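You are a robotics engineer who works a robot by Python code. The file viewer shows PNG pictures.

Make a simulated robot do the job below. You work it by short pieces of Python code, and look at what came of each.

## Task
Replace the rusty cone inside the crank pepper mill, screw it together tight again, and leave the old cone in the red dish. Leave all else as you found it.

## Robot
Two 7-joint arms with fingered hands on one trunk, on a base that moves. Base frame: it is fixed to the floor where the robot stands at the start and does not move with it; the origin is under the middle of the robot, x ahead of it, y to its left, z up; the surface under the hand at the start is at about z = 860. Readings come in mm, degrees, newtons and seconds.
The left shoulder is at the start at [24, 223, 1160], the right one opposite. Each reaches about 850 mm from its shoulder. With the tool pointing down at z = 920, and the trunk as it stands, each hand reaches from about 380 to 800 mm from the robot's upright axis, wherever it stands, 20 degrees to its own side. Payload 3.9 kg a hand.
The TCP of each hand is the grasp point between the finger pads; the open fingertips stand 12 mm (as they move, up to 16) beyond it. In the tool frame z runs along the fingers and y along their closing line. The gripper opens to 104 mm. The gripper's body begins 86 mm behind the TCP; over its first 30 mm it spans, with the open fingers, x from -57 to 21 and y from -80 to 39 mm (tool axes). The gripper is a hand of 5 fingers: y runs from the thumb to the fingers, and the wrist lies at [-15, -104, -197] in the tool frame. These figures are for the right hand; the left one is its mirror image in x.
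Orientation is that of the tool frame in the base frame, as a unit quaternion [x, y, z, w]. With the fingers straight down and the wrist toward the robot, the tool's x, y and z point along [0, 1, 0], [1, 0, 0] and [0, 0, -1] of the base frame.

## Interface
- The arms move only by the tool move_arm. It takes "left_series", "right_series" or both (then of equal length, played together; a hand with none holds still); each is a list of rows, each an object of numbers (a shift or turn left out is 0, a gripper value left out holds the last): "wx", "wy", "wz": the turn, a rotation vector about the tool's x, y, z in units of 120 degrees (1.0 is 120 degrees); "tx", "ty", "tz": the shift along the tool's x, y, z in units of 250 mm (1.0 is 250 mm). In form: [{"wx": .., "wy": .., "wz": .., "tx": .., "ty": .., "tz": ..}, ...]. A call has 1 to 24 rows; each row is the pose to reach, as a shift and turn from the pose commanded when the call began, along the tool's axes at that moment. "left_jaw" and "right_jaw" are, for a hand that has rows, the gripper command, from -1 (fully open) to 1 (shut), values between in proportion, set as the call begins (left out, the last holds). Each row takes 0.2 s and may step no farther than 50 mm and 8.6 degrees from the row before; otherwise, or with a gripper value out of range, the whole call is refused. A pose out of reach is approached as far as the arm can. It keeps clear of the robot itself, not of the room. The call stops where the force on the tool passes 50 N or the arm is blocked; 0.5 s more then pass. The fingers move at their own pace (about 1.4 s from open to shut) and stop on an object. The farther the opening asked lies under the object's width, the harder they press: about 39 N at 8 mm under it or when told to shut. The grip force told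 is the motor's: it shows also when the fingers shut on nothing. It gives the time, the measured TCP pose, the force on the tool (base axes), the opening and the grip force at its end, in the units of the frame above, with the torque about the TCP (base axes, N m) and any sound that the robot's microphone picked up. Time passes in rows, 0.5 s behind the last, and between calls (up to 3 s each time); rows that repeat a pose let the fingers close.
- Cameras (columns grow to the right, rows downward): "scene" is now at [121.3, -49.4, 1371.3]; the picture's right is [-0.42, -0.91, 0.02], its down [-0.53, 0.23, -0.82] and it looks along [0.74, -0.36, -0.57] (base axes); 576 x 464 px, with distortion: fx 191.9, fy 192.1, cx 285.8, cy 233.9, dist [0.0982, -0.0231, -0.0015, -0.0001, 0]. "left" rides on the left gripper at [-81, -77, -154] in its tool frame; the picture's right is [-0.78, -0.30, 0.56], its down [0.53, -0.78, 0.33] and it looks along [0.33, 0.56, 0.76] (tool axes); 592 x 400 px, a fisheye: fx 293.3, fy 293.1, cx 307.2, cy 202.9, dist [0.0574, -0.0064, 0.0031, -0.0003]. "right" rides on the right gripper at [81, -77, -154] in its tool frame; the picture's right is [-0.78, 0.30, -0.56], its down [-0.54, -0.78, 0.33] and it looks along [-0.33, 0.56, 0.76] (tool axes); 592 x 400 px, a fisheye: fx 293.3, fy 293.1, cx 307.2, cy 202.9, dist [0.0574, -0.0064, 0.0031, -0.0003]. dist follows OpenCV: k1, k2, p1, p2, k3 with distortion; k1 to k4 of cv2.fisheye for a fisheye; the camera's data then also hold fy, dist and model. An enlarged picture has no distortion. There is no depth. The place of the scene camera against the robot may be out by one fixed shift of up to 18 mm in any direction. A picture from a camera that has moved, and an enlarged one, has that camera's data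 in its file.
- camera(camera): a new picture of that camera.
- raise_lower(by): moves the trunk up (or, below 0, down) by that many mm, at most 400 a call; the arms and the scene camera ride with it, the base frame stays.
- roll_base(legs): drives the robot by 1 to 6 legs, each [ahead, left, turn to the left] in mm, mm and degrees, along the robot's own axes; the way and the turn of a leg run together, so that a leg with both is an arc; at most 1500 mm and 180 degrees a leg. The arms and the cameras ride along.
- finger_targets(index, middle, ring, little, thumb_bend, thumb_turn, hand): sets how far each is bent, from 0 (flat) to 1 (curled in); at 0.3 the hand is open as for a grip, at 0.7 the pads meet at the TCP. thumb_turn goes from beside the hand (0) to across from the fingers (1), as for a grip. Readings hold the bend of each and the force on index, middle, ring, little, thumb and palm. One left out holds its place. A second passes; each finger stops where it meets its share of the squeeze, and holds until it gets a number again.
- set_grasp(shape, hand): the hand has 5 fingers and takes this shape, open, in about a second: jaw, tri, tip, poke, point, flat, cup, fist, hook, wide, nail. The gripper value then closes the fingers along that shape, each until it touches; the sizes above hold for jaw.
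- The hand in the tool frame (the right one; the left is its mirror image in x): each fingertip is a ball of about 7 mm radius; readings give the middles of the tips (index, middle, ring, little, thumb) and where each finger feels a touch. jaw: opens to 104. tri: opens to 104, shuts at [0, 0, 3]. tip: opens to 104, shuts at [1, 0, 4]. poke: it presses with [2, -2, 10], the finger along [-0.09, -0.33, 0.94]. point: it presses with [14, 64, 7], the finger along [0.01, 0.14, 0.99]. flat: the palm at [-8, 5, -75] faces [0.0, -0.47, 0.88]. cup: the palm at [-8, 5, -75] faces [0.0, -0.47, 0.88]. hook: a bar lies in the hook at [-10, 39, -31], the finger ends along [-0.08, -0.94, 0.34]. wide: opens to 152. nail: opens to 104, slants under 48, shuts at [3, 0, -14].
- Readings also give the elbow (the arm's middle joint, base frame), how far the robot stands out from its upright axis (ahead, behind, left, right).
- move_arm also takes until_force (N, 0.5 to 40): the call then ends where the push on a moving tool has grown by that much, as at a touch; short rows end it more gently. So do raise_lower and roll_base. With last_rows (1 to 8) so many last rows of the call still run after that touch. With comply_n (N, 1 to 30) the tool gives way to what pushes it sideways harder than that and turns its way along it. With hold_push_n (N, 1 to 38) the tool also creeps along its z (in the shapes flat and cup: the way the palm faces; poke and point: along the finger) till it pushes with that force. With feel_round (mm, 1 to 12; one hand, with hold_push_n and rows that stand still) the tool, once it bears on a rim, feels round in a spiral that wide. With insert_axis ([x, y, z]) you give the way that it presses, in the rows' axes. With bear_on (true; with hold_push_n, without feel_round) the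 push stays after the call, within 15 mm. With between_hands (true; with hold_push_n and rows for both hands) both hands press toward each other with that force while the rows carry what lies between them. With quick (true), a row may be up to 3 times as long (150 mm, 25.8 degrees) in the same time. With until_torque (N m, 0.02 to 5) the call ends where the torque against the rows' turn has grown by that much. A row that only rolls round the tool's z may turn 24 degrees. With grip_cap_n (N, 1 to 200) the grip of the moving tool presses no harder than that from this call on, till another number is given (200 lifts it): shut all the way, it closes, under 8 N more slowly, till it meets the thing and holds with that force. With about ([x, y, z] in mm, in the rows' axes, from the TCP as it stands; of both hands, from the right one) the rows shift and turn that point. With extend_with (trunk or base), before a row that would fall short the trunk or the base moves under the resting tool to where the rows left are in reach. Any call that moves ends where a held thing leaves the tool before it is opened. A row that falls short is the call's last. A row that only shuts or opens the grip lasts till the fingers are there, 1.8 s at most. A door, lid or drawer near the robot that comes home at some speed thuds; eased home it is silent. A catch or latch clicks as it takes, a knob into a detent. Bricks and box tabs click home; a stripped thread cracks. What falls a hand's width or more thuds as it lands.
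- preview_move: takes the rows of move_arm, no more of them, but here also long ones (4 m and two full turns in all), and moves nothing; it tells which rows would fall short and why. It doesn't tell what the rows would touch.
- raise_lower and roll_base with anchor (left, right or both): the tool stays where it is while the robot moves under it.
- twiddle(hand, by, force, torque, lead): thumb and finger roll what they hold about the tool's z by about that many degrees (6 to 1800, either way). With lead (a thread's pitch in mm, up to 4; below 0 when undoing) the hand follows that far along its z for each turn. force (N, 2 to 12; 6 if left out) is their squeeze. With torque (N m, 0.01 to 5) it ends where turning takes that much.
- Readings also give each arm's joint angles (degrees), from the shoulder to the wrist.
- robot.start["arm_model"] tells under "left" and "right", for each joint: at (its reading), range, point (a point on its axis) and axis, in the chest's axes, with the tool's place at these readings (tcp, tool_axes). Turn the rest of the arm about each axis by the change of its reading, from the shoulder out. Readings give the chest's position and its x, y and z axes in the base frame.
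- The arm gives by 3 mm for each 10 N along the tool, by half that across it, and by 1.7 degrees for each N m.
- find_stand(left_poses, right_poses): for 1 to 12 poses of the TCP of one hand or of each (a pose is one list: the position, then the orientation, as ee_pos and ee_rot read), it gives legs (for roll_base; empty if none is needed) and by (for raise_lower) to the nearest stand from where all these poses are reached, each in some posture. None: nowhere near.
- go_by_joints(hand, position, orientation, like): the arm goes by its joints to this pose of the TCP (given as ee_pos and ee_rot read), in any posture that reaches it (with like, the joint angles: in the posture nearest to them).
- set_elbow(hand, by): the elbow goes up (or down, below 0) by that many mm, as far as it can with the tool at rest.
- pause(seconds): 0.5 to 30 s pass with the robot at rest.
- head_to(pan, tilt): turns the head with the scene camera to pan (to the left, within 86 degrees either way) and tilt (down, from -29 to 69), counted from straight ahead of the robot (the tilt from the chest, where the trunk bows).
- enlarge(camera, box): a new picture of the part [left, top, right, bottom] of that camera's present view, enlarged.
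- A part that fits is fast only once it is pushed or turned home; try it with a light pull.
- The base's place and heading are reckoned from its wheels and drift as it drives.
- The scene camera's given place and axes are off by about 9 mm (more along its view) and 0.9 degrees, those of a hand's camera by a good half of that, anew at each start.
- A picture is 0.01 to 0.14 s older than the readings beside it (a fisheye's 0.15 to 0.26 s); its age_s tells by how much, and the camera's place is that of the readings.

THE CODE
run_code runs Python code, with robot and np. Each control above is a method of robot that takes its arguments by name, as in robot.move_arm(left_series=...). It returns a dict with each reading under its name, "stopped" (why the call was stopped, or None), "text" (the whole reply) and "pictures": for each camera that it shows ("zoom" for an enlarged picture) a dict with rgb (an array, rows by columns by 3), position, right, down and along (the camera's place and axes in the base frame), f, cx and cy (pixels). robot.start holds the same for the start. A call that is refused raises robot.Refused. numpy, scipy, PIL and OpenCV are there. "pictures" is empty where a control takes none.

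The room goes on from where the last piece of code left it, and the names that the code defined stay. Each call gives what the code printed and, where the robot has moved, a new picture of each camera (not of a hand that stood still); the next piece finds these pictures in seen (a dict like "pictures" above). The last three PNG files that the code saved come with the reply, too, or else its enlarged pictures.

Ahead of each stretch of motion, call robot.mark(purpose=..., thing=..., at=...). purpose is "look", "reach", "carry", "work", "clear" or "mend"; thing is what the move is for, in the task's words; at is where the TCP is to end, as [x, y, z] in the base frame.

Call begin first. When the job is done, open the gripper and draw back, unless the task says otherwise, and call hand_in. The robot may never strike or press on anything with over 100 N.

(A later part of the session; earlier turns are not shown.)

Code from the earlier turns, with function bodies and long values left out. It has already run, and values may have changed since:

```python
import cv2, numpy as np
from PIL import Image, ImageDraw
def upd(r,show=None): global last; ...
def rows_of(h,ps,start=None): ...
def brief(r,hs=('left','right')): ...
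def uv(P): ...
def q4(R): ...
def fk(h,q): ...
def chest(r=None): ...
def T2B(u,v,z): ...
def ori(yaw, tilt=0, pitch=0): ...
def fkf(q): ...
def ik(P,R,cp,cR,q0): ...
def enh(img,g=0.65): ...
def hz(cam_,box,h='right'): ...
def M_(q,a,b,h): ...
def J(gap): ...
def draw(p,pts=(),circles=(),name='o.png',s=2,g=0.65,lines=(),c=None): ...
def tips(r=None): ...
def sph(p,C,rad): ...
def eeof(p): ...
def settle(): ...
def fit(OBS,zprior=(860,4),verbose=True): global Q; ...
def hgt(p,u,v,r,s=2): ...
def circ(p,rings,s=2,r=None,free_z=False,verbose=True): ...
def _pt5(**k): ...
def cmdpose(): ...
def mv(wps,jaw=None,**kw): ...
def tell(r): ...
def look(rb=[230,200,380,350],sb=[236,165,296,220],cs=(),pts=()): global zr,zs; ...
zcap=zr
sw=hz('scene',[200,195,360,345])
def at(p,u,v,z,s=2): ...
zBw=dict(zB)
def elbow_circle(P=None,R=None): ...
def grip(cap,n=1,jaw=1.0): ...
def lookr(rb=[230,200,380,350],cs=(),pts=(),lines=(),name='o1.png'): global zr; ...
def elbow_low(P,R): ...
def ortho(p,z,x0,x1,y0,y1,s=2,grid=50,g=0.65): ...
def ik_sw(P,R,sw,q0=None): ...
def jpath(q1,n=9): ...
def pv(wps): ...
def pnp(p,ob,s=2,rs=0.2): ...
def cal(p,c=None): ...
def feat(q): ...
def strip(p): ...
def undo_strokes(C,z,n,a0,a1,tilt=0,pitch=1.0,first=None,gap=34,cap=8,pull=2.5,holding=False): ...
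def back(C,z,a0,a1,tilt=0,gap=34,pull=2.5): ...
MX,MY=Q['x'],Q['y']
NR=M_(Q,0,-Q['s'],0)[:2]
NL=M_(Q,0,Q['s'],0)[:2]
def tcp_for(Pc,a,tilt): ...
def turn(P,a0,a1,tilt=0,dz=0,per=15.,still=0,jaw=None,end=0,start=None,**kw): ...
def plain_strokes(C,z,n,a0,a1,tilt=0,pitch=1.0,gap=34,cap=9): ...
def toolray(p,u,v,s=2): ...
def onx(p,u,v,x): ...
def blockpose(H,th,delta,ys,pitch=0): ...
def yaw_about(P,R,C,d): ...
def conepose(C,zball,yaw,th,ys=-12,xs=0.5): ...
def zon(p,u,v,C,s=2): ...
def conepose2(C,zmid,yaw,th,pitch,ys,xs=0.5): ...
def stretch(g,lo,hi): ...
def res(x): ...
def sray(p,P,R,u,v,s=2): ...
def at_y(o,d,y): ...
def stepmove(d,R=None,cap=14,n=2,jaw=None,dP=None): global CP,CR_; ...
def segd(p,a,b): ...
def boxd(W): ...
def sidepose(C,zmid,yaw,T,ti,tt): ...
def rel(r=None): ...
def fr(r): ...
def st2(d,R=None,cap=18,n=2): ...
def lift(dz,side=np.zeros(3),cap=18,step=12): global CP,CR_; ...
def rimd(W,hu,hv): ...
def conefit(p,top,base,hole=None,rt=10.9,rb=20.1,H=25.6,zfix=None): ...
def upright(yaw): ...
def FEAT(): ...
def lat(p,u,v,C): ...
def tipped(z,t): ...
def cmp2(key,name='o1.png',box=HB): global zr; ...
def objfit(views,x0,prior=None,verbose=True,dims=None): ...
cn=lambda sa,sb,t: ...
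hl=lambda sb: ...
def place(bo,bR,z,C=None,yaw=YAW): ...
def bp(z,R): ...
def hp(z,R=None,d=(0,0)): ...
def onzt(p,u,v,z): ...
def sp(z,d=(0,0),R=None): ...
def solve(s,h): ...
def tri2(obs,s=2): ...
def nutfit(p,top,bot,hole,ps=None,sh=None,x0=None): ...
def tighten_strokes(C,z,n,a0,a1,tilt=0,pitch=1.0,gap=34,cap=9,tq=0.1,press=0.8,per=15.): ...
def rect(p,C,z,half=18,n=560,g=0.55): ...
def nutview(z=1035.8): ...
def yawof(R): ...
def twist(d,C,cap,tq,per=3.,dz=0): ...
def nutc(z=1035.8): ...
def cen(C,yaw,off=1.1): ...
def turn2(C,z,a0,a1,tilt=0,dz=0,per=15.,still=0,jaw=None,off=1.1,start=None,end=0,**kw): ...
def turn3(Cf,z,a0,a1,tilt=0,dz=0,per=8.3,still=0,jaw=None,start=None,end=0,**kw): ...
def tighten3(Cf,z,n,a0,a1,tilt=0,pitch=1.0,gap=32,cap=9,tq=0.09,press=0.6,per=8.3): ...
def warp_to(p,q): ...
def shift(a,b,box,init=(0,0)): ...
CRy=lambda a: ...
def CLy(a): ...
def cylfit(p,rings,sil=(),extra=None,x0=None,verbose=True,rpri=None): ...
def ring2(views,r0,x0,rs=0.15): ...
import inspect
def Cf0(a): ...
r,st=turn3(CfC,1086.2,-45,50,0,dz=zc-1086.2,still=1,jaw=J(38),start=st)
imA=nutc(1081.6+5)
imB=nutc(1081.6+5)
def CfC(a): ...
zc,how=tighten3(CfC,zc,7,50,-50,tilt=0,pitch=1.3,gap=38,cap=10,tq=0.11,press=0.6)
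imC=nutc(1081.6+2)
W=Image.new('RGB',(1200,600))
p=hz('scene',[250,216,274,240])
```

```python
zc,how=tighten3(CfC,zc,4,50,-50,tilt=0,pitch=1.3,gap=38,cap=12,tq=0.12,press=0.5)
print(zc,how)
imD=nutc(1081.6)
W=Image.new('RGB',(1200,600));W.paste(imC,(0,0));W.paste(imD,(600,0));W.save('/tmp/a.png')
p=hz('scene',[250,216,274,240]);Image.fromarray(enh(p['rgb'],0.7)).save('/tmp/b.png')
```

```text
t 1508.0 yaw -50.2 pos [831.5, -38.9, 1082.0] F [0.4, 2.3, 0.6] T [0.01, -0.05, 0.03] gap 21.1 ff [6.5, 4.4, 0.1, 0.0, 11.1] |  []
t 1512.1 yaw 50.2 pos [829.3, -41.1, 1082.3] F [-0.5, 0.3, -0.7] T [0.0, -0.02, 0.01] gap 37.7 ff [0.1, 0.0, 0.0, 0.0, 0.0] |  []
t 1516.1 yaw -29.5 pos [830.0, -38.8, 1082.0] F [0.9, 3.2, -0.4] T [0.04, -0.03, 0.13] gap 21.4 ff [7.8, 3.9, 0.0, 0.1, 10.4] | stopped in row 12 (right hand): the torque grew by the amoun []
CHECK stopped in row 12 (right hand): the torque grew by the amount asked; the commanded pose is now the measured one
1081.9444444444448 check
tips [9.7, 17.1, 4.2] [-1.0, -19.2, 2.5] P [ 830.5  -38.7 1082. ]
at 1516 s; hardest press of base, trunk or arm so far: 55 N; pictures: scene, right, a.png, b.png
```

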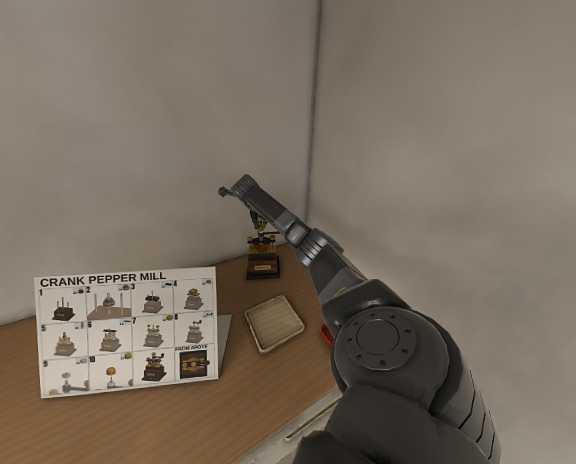

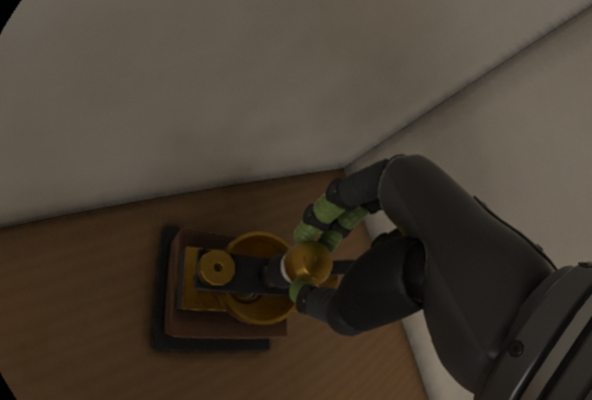

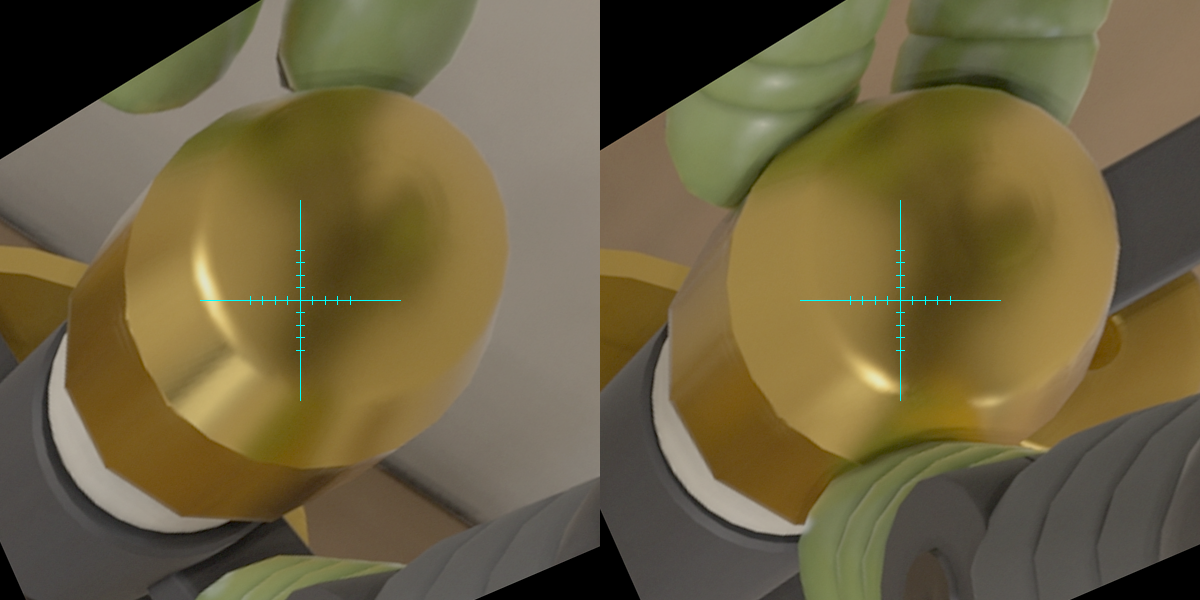

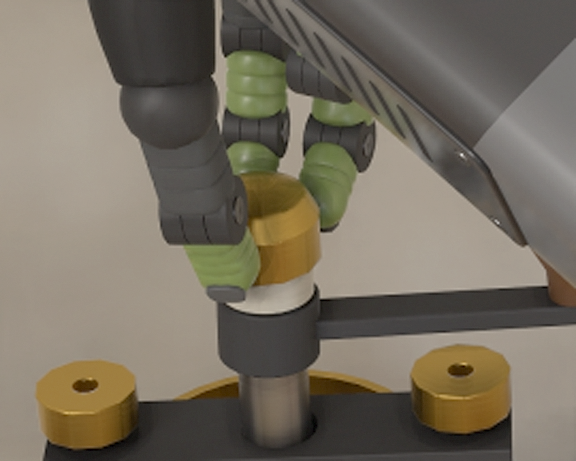

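```python
P,R=cmdpose();a=yawof(R);print(P,a)
def phase(name=None):
    return nutc(1081.6)
r,st=turn3(CfC,1081.6,a,-60,0,dz=-0.1,per=3.5,still=2,jaw=1.0,grip_cap_n=20,until_torque=0.11)
imE=nutc(1081.6)
W=Image.new('RGB',(1200,600));W.paste(imD,(0,0));W.paste(imE,(600,0));W.save('/tmp/a.png')
print(robot.pause(seconds=0.5)['right_wrist_torque'] if False else '')
```

```text
[ 830.7  -37.9 1081.8] -29.40600413093426
t 1519.0 yaw -59.1 pos [831.6, -39.3, 1081.1] F [2.9, 4.6, 0.4] T [-0.03, -0.01, 0.41] gap 18.0 ff [15.0, 8.8, 0.0, 0.1, 21.3] |  []
tips [10.0, 15.4, 3.7] [-2.8, -19.4, 3.3] P [ 833.   -38.  1081.7]
at 1519 s; hardest press of base, trunk or arm so far: 55 N; pictures: scene, right, a.png
```

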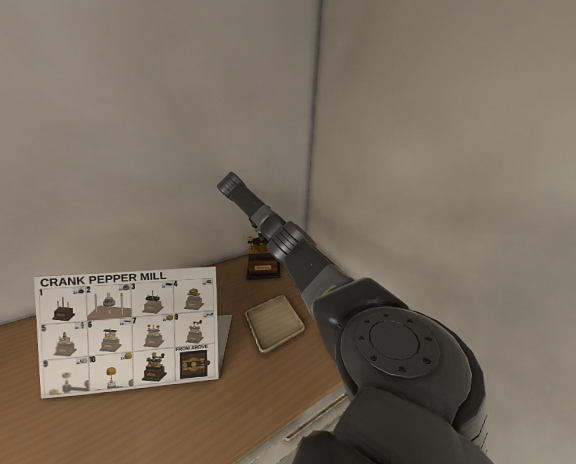

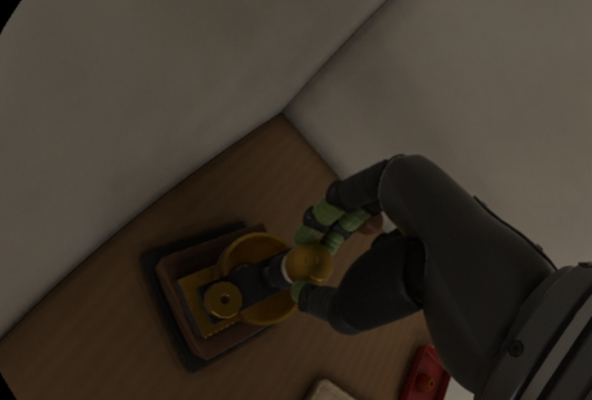

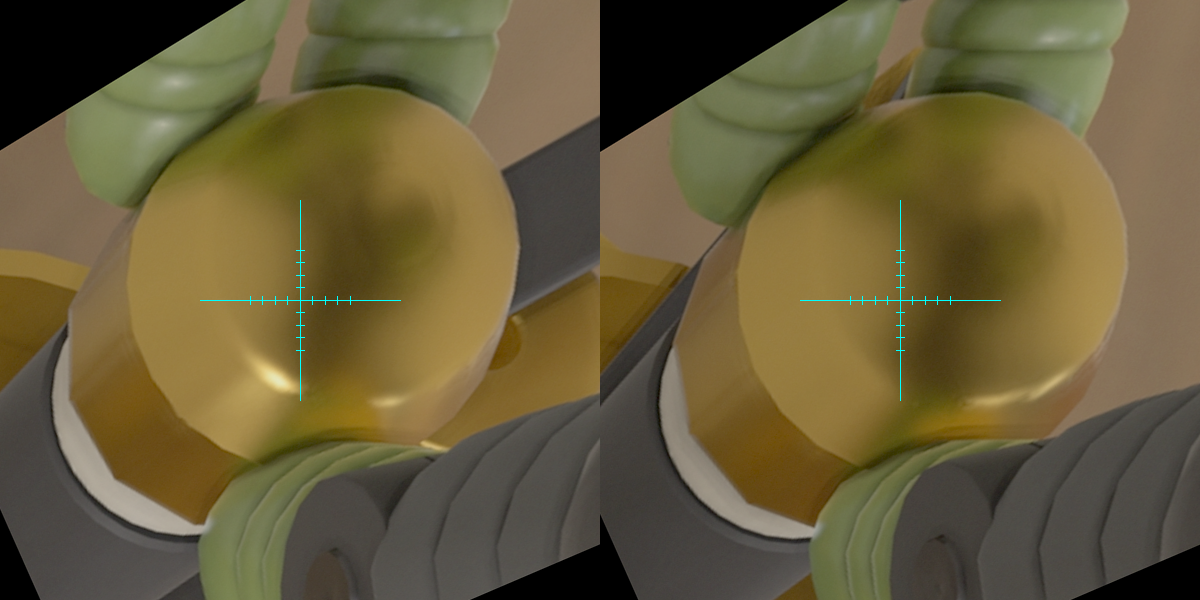

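```python
print(r['text'])
p=hz('scene',[240,208,296,290]);Image.fromarray(enh(p['rgb'],0.7)).resize((1152,922),Image.LANCZOS).save('/tmp/b.png')
p2=hz('right',[130,180,400,390]);Image.fromarray(enh(p2['rgb'],0.6)).save('/tmp/a.png')
```

```text
time: 1519.0
left_ee_pos: [283.3, 427.5, 1161.7]
left_ee_rot: [0.577, 0.817, -0.001, -0.001]
left_ft_force: [0.6, 0.7, 0.0]
left_wrist_torque: [0.0, -0.02, -0.06]
left_finger_gap: 103.7
left_grasp_force: 0.2
left_shape: jaw
left_bend: [0.3, 0.3, 0.3, 0.3, 0.3, 0.97]
left_finger forces: [0.1, 0.0, 0.0, 0.0, 0.0, 0.1]
left_fingertips: [[-7.0, 57.3, 3.0], [11.2, 58.1, 3.5], [27.0, 60.4, -0.9], [43.6, 57.1, -19.8], [0.5, -59.4, 1.8]]
left_joint angles: [71.8, 26.7, -49.2, 104.0, 57.9, -93.5, 30.7]
left_elbow: [-66.1, 468.0, 1192.8]
right_ee_pos: [831.6, -39.3, 1081.1]
right_ee_rot: [0.964, 0.266, 0.002, -0.001]
right_ft_force: [2.9, 4.6, 0.4]
right_wrist_torque: [-0.03, -0.01, 0.41]
right_finger_gap: 18.0
right_grasp_force: 20.5
right_shape: tri
right_bend: [0.63, 0.62, 1.0, 1.0, 0.62, 1.0]
right_finger forces: [15.0, 8.8, 0.0, 0.1, 21.3, 0.1]
right_fingertips: [[10.0, 15.4, 3.7], [-9.7, 18.1, 4.3], [-25.5, -3.9, -66.3], [-37.7, -5.5, -71.1], [-2.8, -19.4, 3.3]]
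right_touch: [[6.9, 12.2, 4.7], [-8.3, 14.1, 3.9], -, -, [-1.7, -13.8, 1.6]]
right_joint angles: [69.1, 45.0, -28.0, 43.2, 5.5, -103.9, 80.4]
right_elbow: [503.4, -101.1, 1207.3]
right joints allow a turn about the tool's z of: [10.0, -130.0]
trunk travel left (down, up): [-388.0, 3.0]
robot x, y, heading: [11.0, 9.6, 49.4]
stands out: [578.0, 301.0, 430.0, 709.0]
chest position: [-7.3, -13.7, 1273.9]
chest axes: [[0.6503, 0.7597, -0.0036], [-0.7597, 0.6503, 0.0016], [0.0036, 0.0017, 1.0]]
head pan, tilt: [-60.1, 32.0]
hardest press of base, trunk or arm so far: 55 N
stops so far: 1
at 1519 s; hardest press of base, trunk or arm so far: 55 N; pictures: b.png, a.png
```

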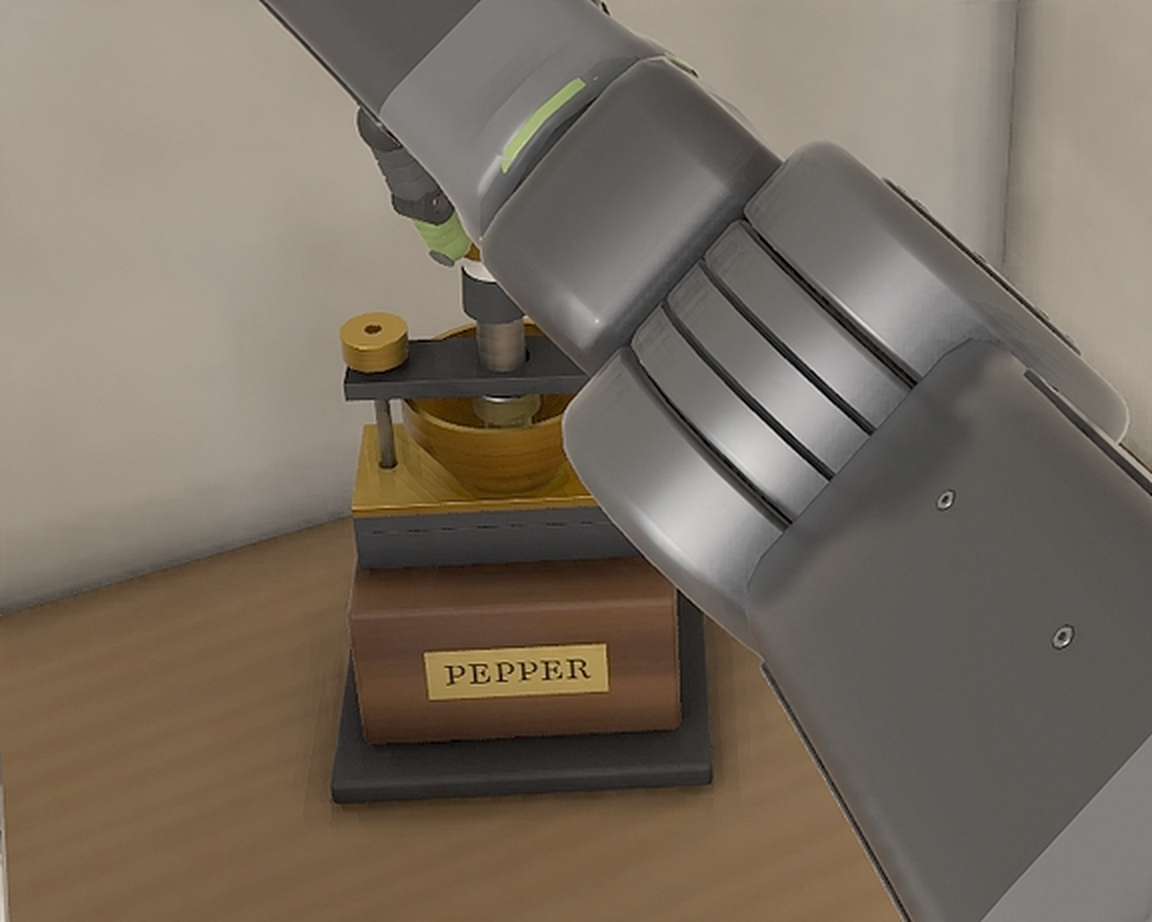

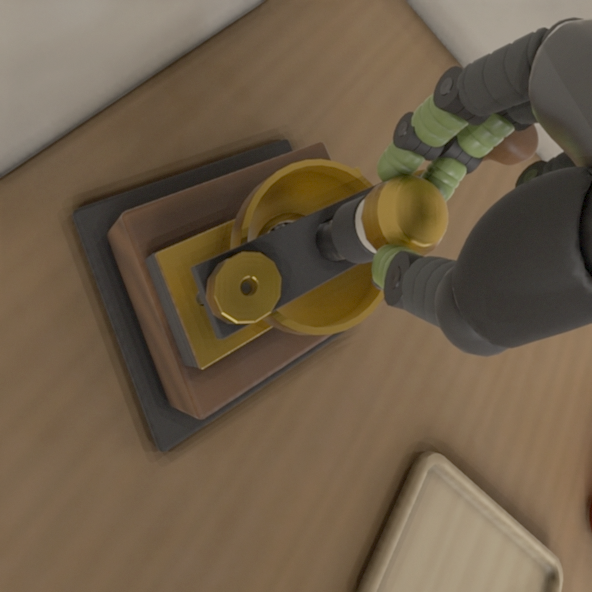

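```python
for P,a in [([830,-39,1130],-50),([790,-60,1170],-20),([720,-110,1200],0),([700,-140,1210],0),([660,-170,1220],0)]:
    print(P,a,elbow_low(P,ori(a)))
pv([(np.array([830,-39,1130.]),ori(-52)),(np.array([790,-65,1175.]),ori(-25)),(np.array([700,-140,1210.]),ori(0))])
```

```text
[830, -39, 1130] -50 ('L', 590, 'lowest', array([ 491.9,  -42.6, 1189.1]), array([ 458., -185., 1189.]), 'min v', -297)
[790, -60, 1170] -20 ('L', 517, 'lowest', array([ 483.8,  -75.3, 1145.1]), array([ 441., -213., 1145.]), 'min v', -390)
[720, -110, 1200] 0 ('L', 447, 'lowest', array([ 479.8, -126.3, 1126.1]), array([ 422., -261., 1126.]), 'min v', -458)
[700, -140, 1210] 0 ('L', 431, 'lowest', array([ 479.7, -147.6, 1127.1]), array([ 416., -281., 1127.]), 'min v', -473)
[660, -170, 1220] 0 ('L', 400, 'lowest', array([ 475.9, -172.8, 1124.8]), array([ 405., -304., 1125.]), 'min v', -490)
every row is in reach
at 1519 s; hardest press of base, trunk or arm so far: 55 N; pictures: scene
```

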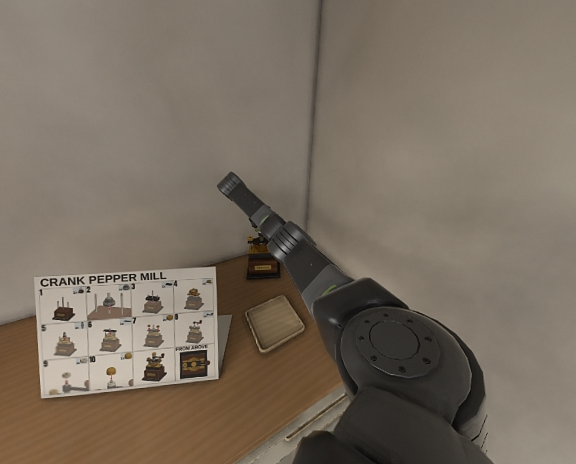

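```python
robot.mark(purpose="clear",thing="cap nut",at=[720,-110,1200])
st=cmdpose();P0,R0_=st
ps=[(P0,R0_)]+[(P0+np.array([-0.3*k,0,dz_]),ori(a_)) for k,(dz_,a_) in enumerate([(6,-58),(18,-55),(34,-51),(50,-46)])]
r=upd(robot.move_arm(right_series=rows_of('right',ps,st),right_jaw=J(44)))
brief(r,('right',))
zt=hz('right',[130,180,400,390]);Image.fromarray(enh(zt['rgb'],0.6)).save('/tmp/a.png')
if not r['stopped']:
    r=mv([(np.array([790,-62,1175.]),ori(-15)),(np.array([720,-110,1200.]),ori(15))],jaw=-1.0)
```

```text
t 1523.0 stopped: None
right pos [829.4, -38.9, 1133.1] y [0.695, -0.719, 0.002] z [0.001, -0.002, -1.0] F [1.3, -0.2, 0.9] T [-0.02, 0.04, 0.01] gap 44.4 grip 0.0 ff [0.0, 0.1, 0.1, 0.1, 0.0, 0.1]
   joints [69.8, 49.1, -27.2, 52.5, 9.0, -105.0, 67.6] elbow [504.4, -122.0, 1212.4]
t 1525.4 stopped: None
right pos [719.5, -109.3, 1199.6] y [0.966, 0.258, 0.001] z [0.002, -0.001, -1.0] F [0.1, -0.6, 0.1] T [0.01, -0.01, 0.01] gap 95.3 grip 0.0 ff [0.0, 0.0, 0.0, 0.0, 0.1, 0.0]
   joints [13.9, 75.3, 26.4, 95.4, 56.4, -97.9, 24.5] elbow [449.9, -310.4, 1203.7]
   settled [ 721.6 -110.  1200. ] elbow uv [ 339. -428. 1204.] tips [8.6, 58.3, 3.7] [0.2, -58.5, 0.9]
    ["right joints allow a turn about the tool's z of: [40.0, -90.0]", 'hardest press of base, trunk or arm so far: 55 N', 'stops so far: 1']
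at 1526 s; hardest press of base, trunk or arm so far: 55 N; pictures: scene, right, a.png
```

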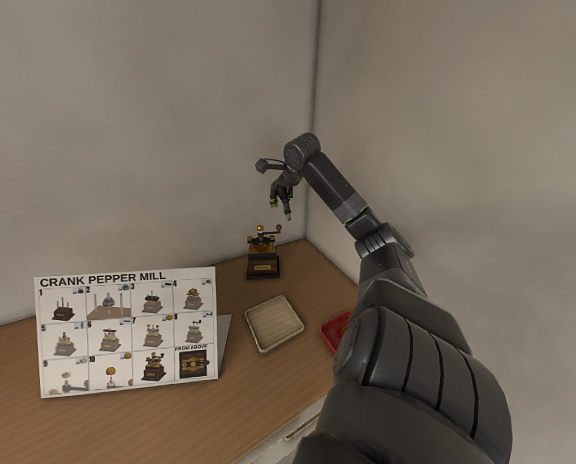

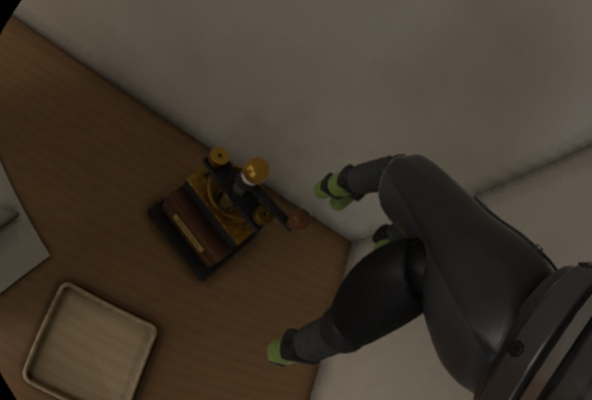

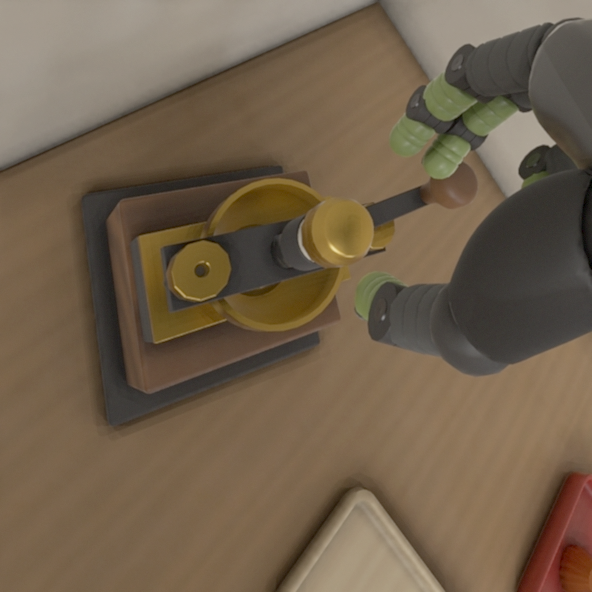

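```python
pa=hz('scene',[238,218,290,284]);pb=hz('right',[140,135,320,290])
A=Image.fromarray(enh(pa['rgb'],0.7));B=Image.fromarray(enh(pb['rgb'],0.6));S=Image.fromarray(enh(sw['rgb'],0.7));Z=Image.fromarray(enh(zBw['rgb'],0.6))
W=Image.new('RGB',(A.width+B.width,max(A.height,B.height)));W.paste(A,(0,0));W.paste(B,(A.width,0));W=W.resize((W.width*3//2,W.height*3//2),Image.LANCZOS);W.save('/tmp/a.png')
W=Image.new('RGB',(S.width+Z.width,max(S.height,Z.height)));W.paste(S,(0,0));W.paste(Z,(S.width,0));W=W.resize((W.width*3//2,W.height*3//2),Image.LANCZOS);W.save('/tmp/b.png')
pc=hz('scene',[250,218,286,247]);Image.fromarray(enh(pc['rgb'],0.7)).resize((1152,922),Image.LANCZOS).save('/tmp/c.png')
```

```text
at 1530 s; hardest press of base, trunk or arm so far: 55 N; pictures: a.png, b.png, c.png
```

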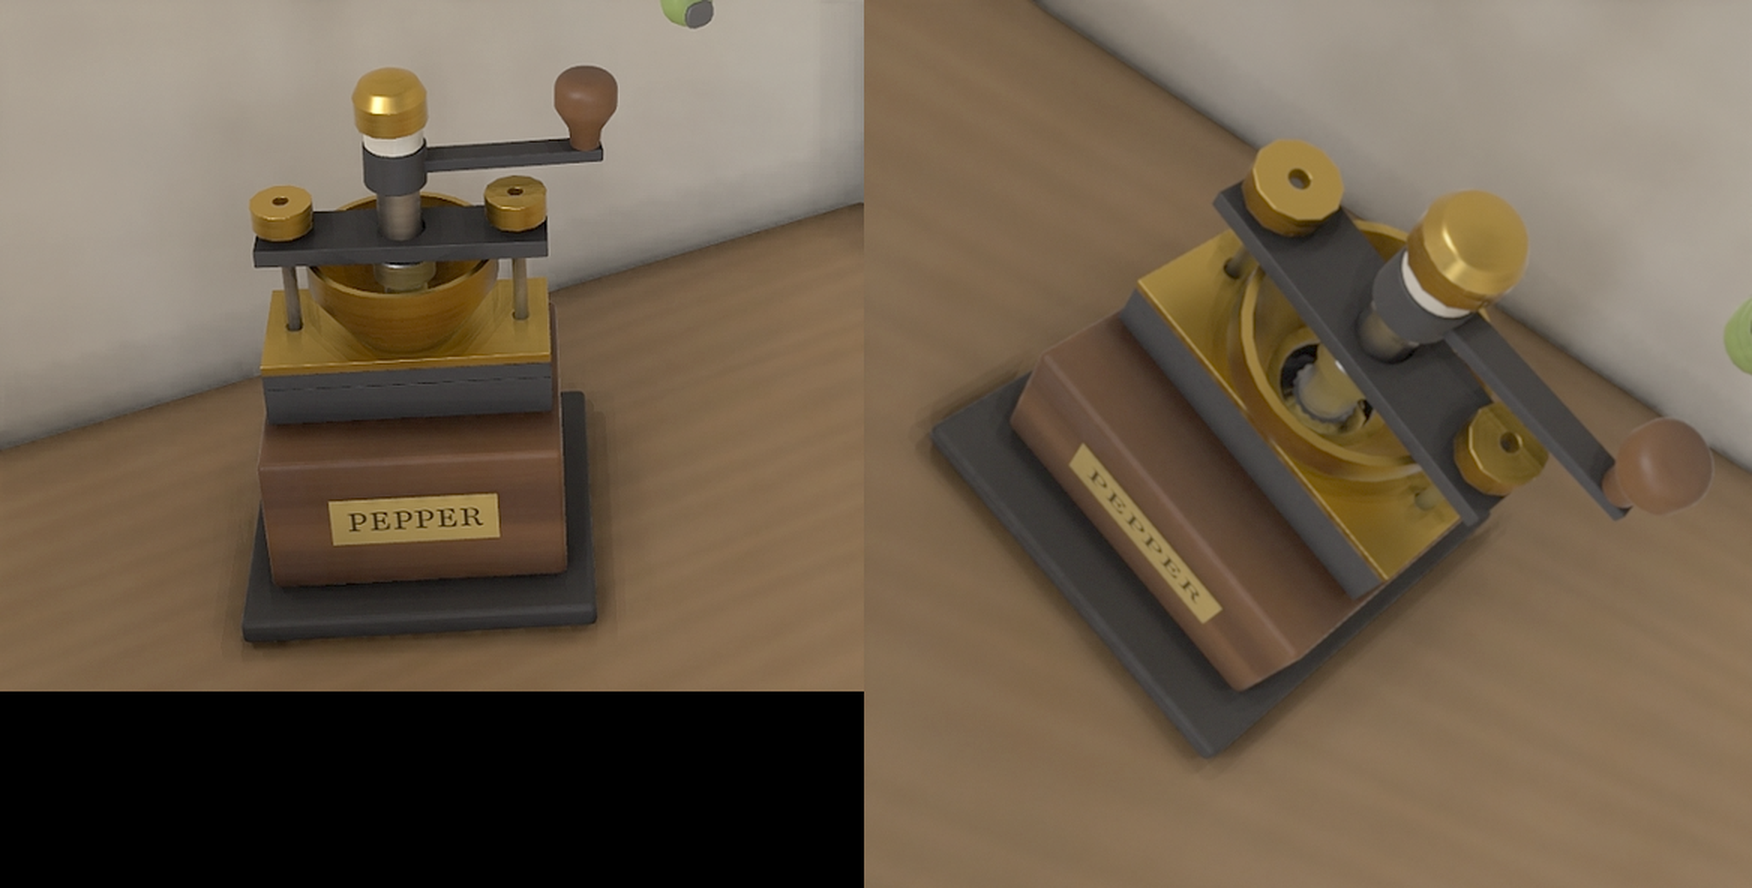

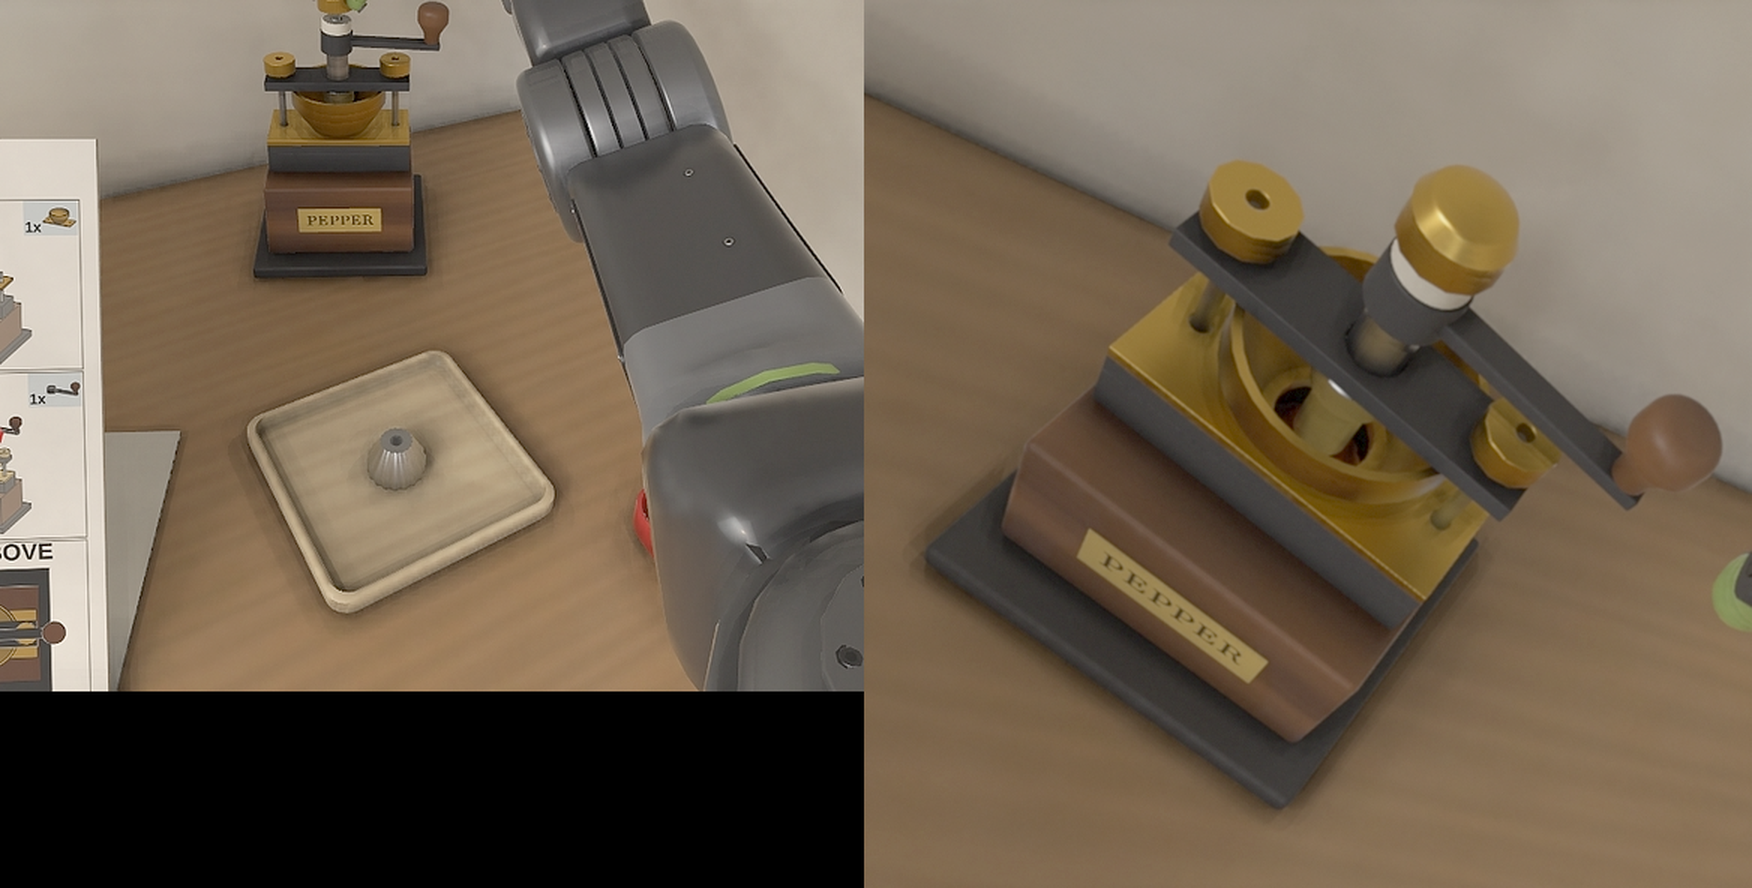

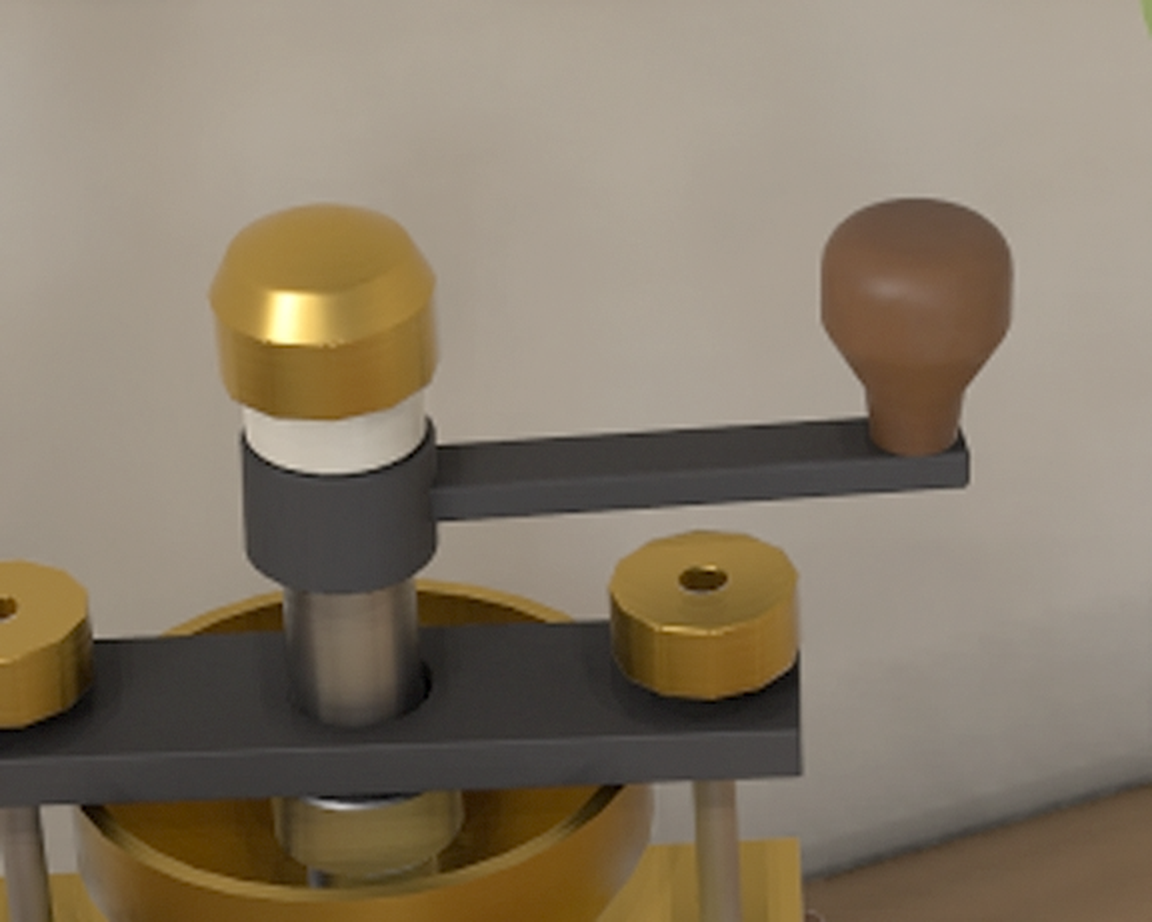

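```python
cs=[((MX,MY,1070.3),14.9),((MX,MY,1081.6),14.9),((MX,MY,1060.8),13.3),((MX,MY,1042.4),13.3),((*NL[:2],1035.8),13),((*NR[:2],1035.8),13)]
pb2=hz('right',[200,140,290,230])
draw(pb2,[(MX,MY,1091.4)],cs,'/tmp/a1.png')
draw(zBw,[(MX,MY,1091.4)],cs,'/tmp/a2.png',s=4)
A=Image.open('/tmp/a1.png');B=Image.open('/tmp/a2.png').crop((800,380,1984,1564))
W=Image.new('RGB',(2368,1184));W.paste(A,(0,0));W.paste(B,(1184,0));W.resize((1776,888),Image.LANCZOS).save('/tmp/a.png')
draw(pc,[(MX,MY,1091.4)],cs,'/tmp/b.png')
pd=hz('scene',[235,280,375,392]);Image.fromarray(enh(pd['rgb'],0.7)).resize((1152,922),Image.LANCZOS).save('/tmp/c.png')
```

```text
at 1534 s; hardest press of base, trunk or arm so far: 55 N; pictures: a.png, b.png, c.png
```

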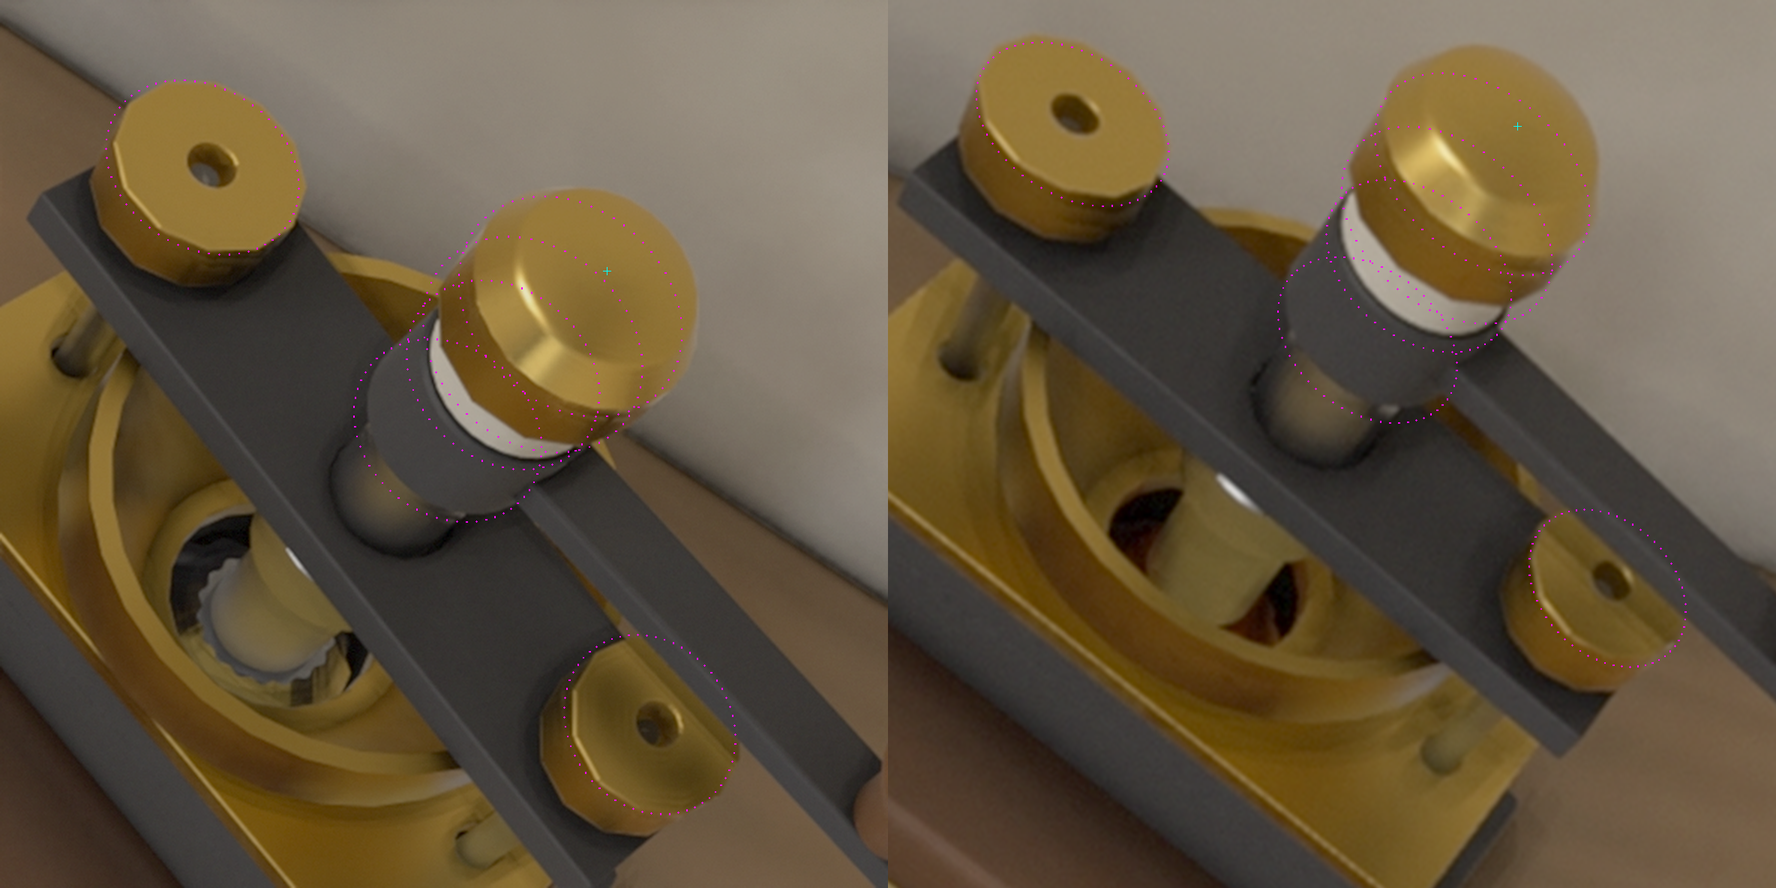

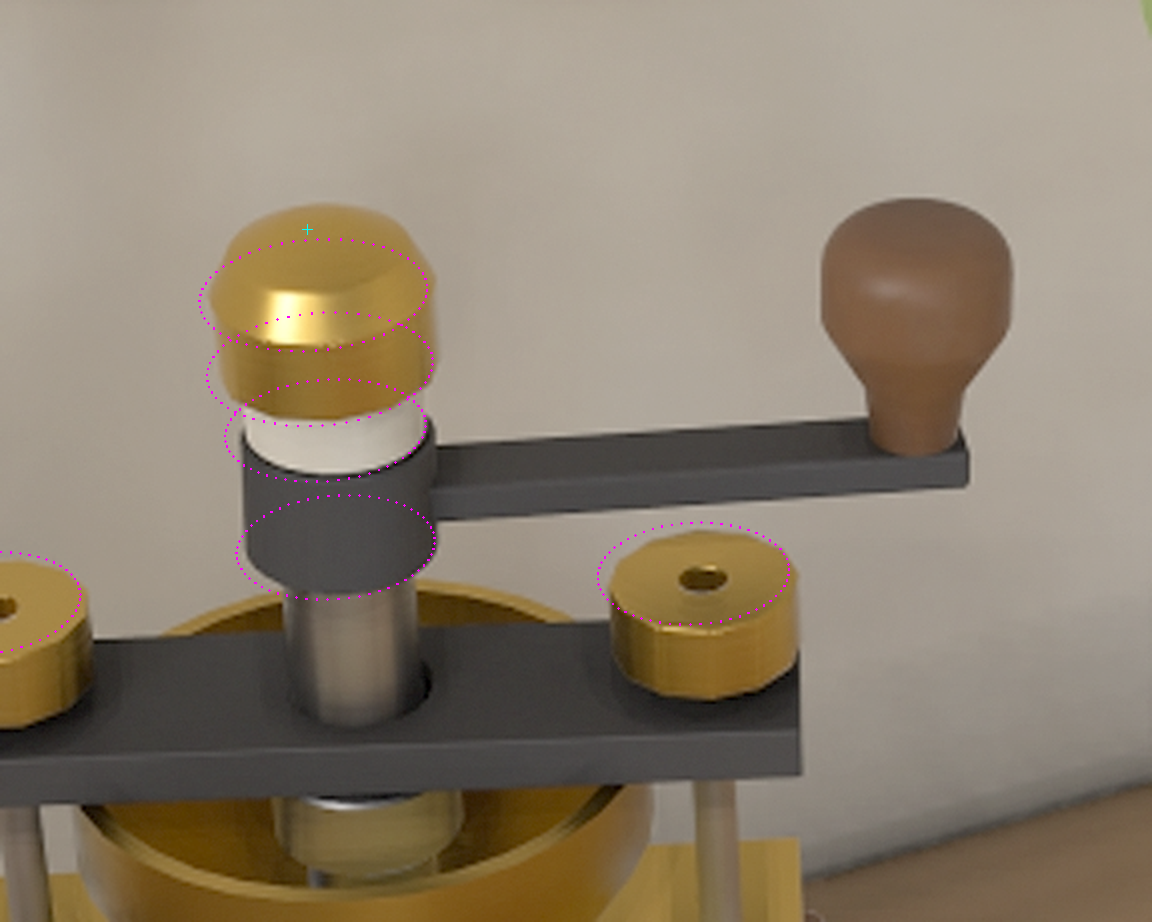

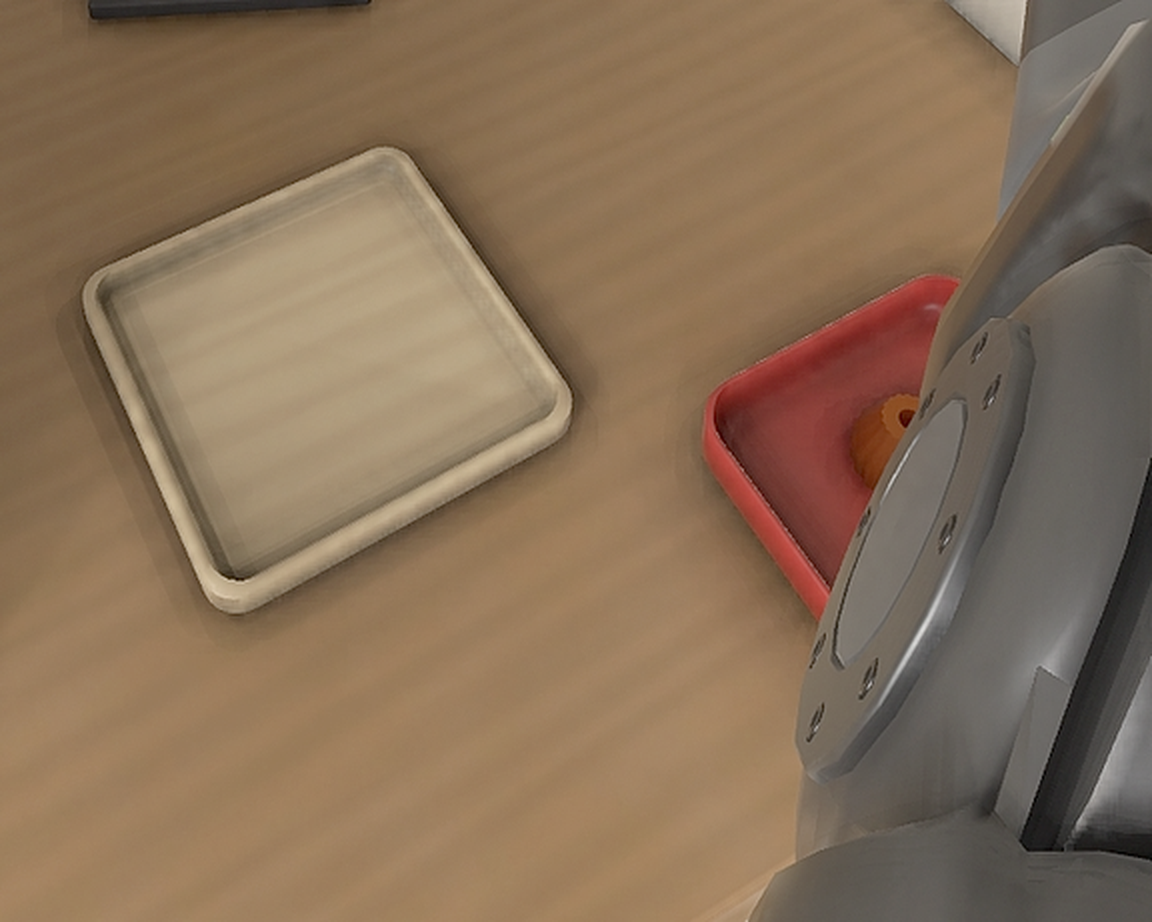

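Request:
hand_in()

```text
Handed in.
```

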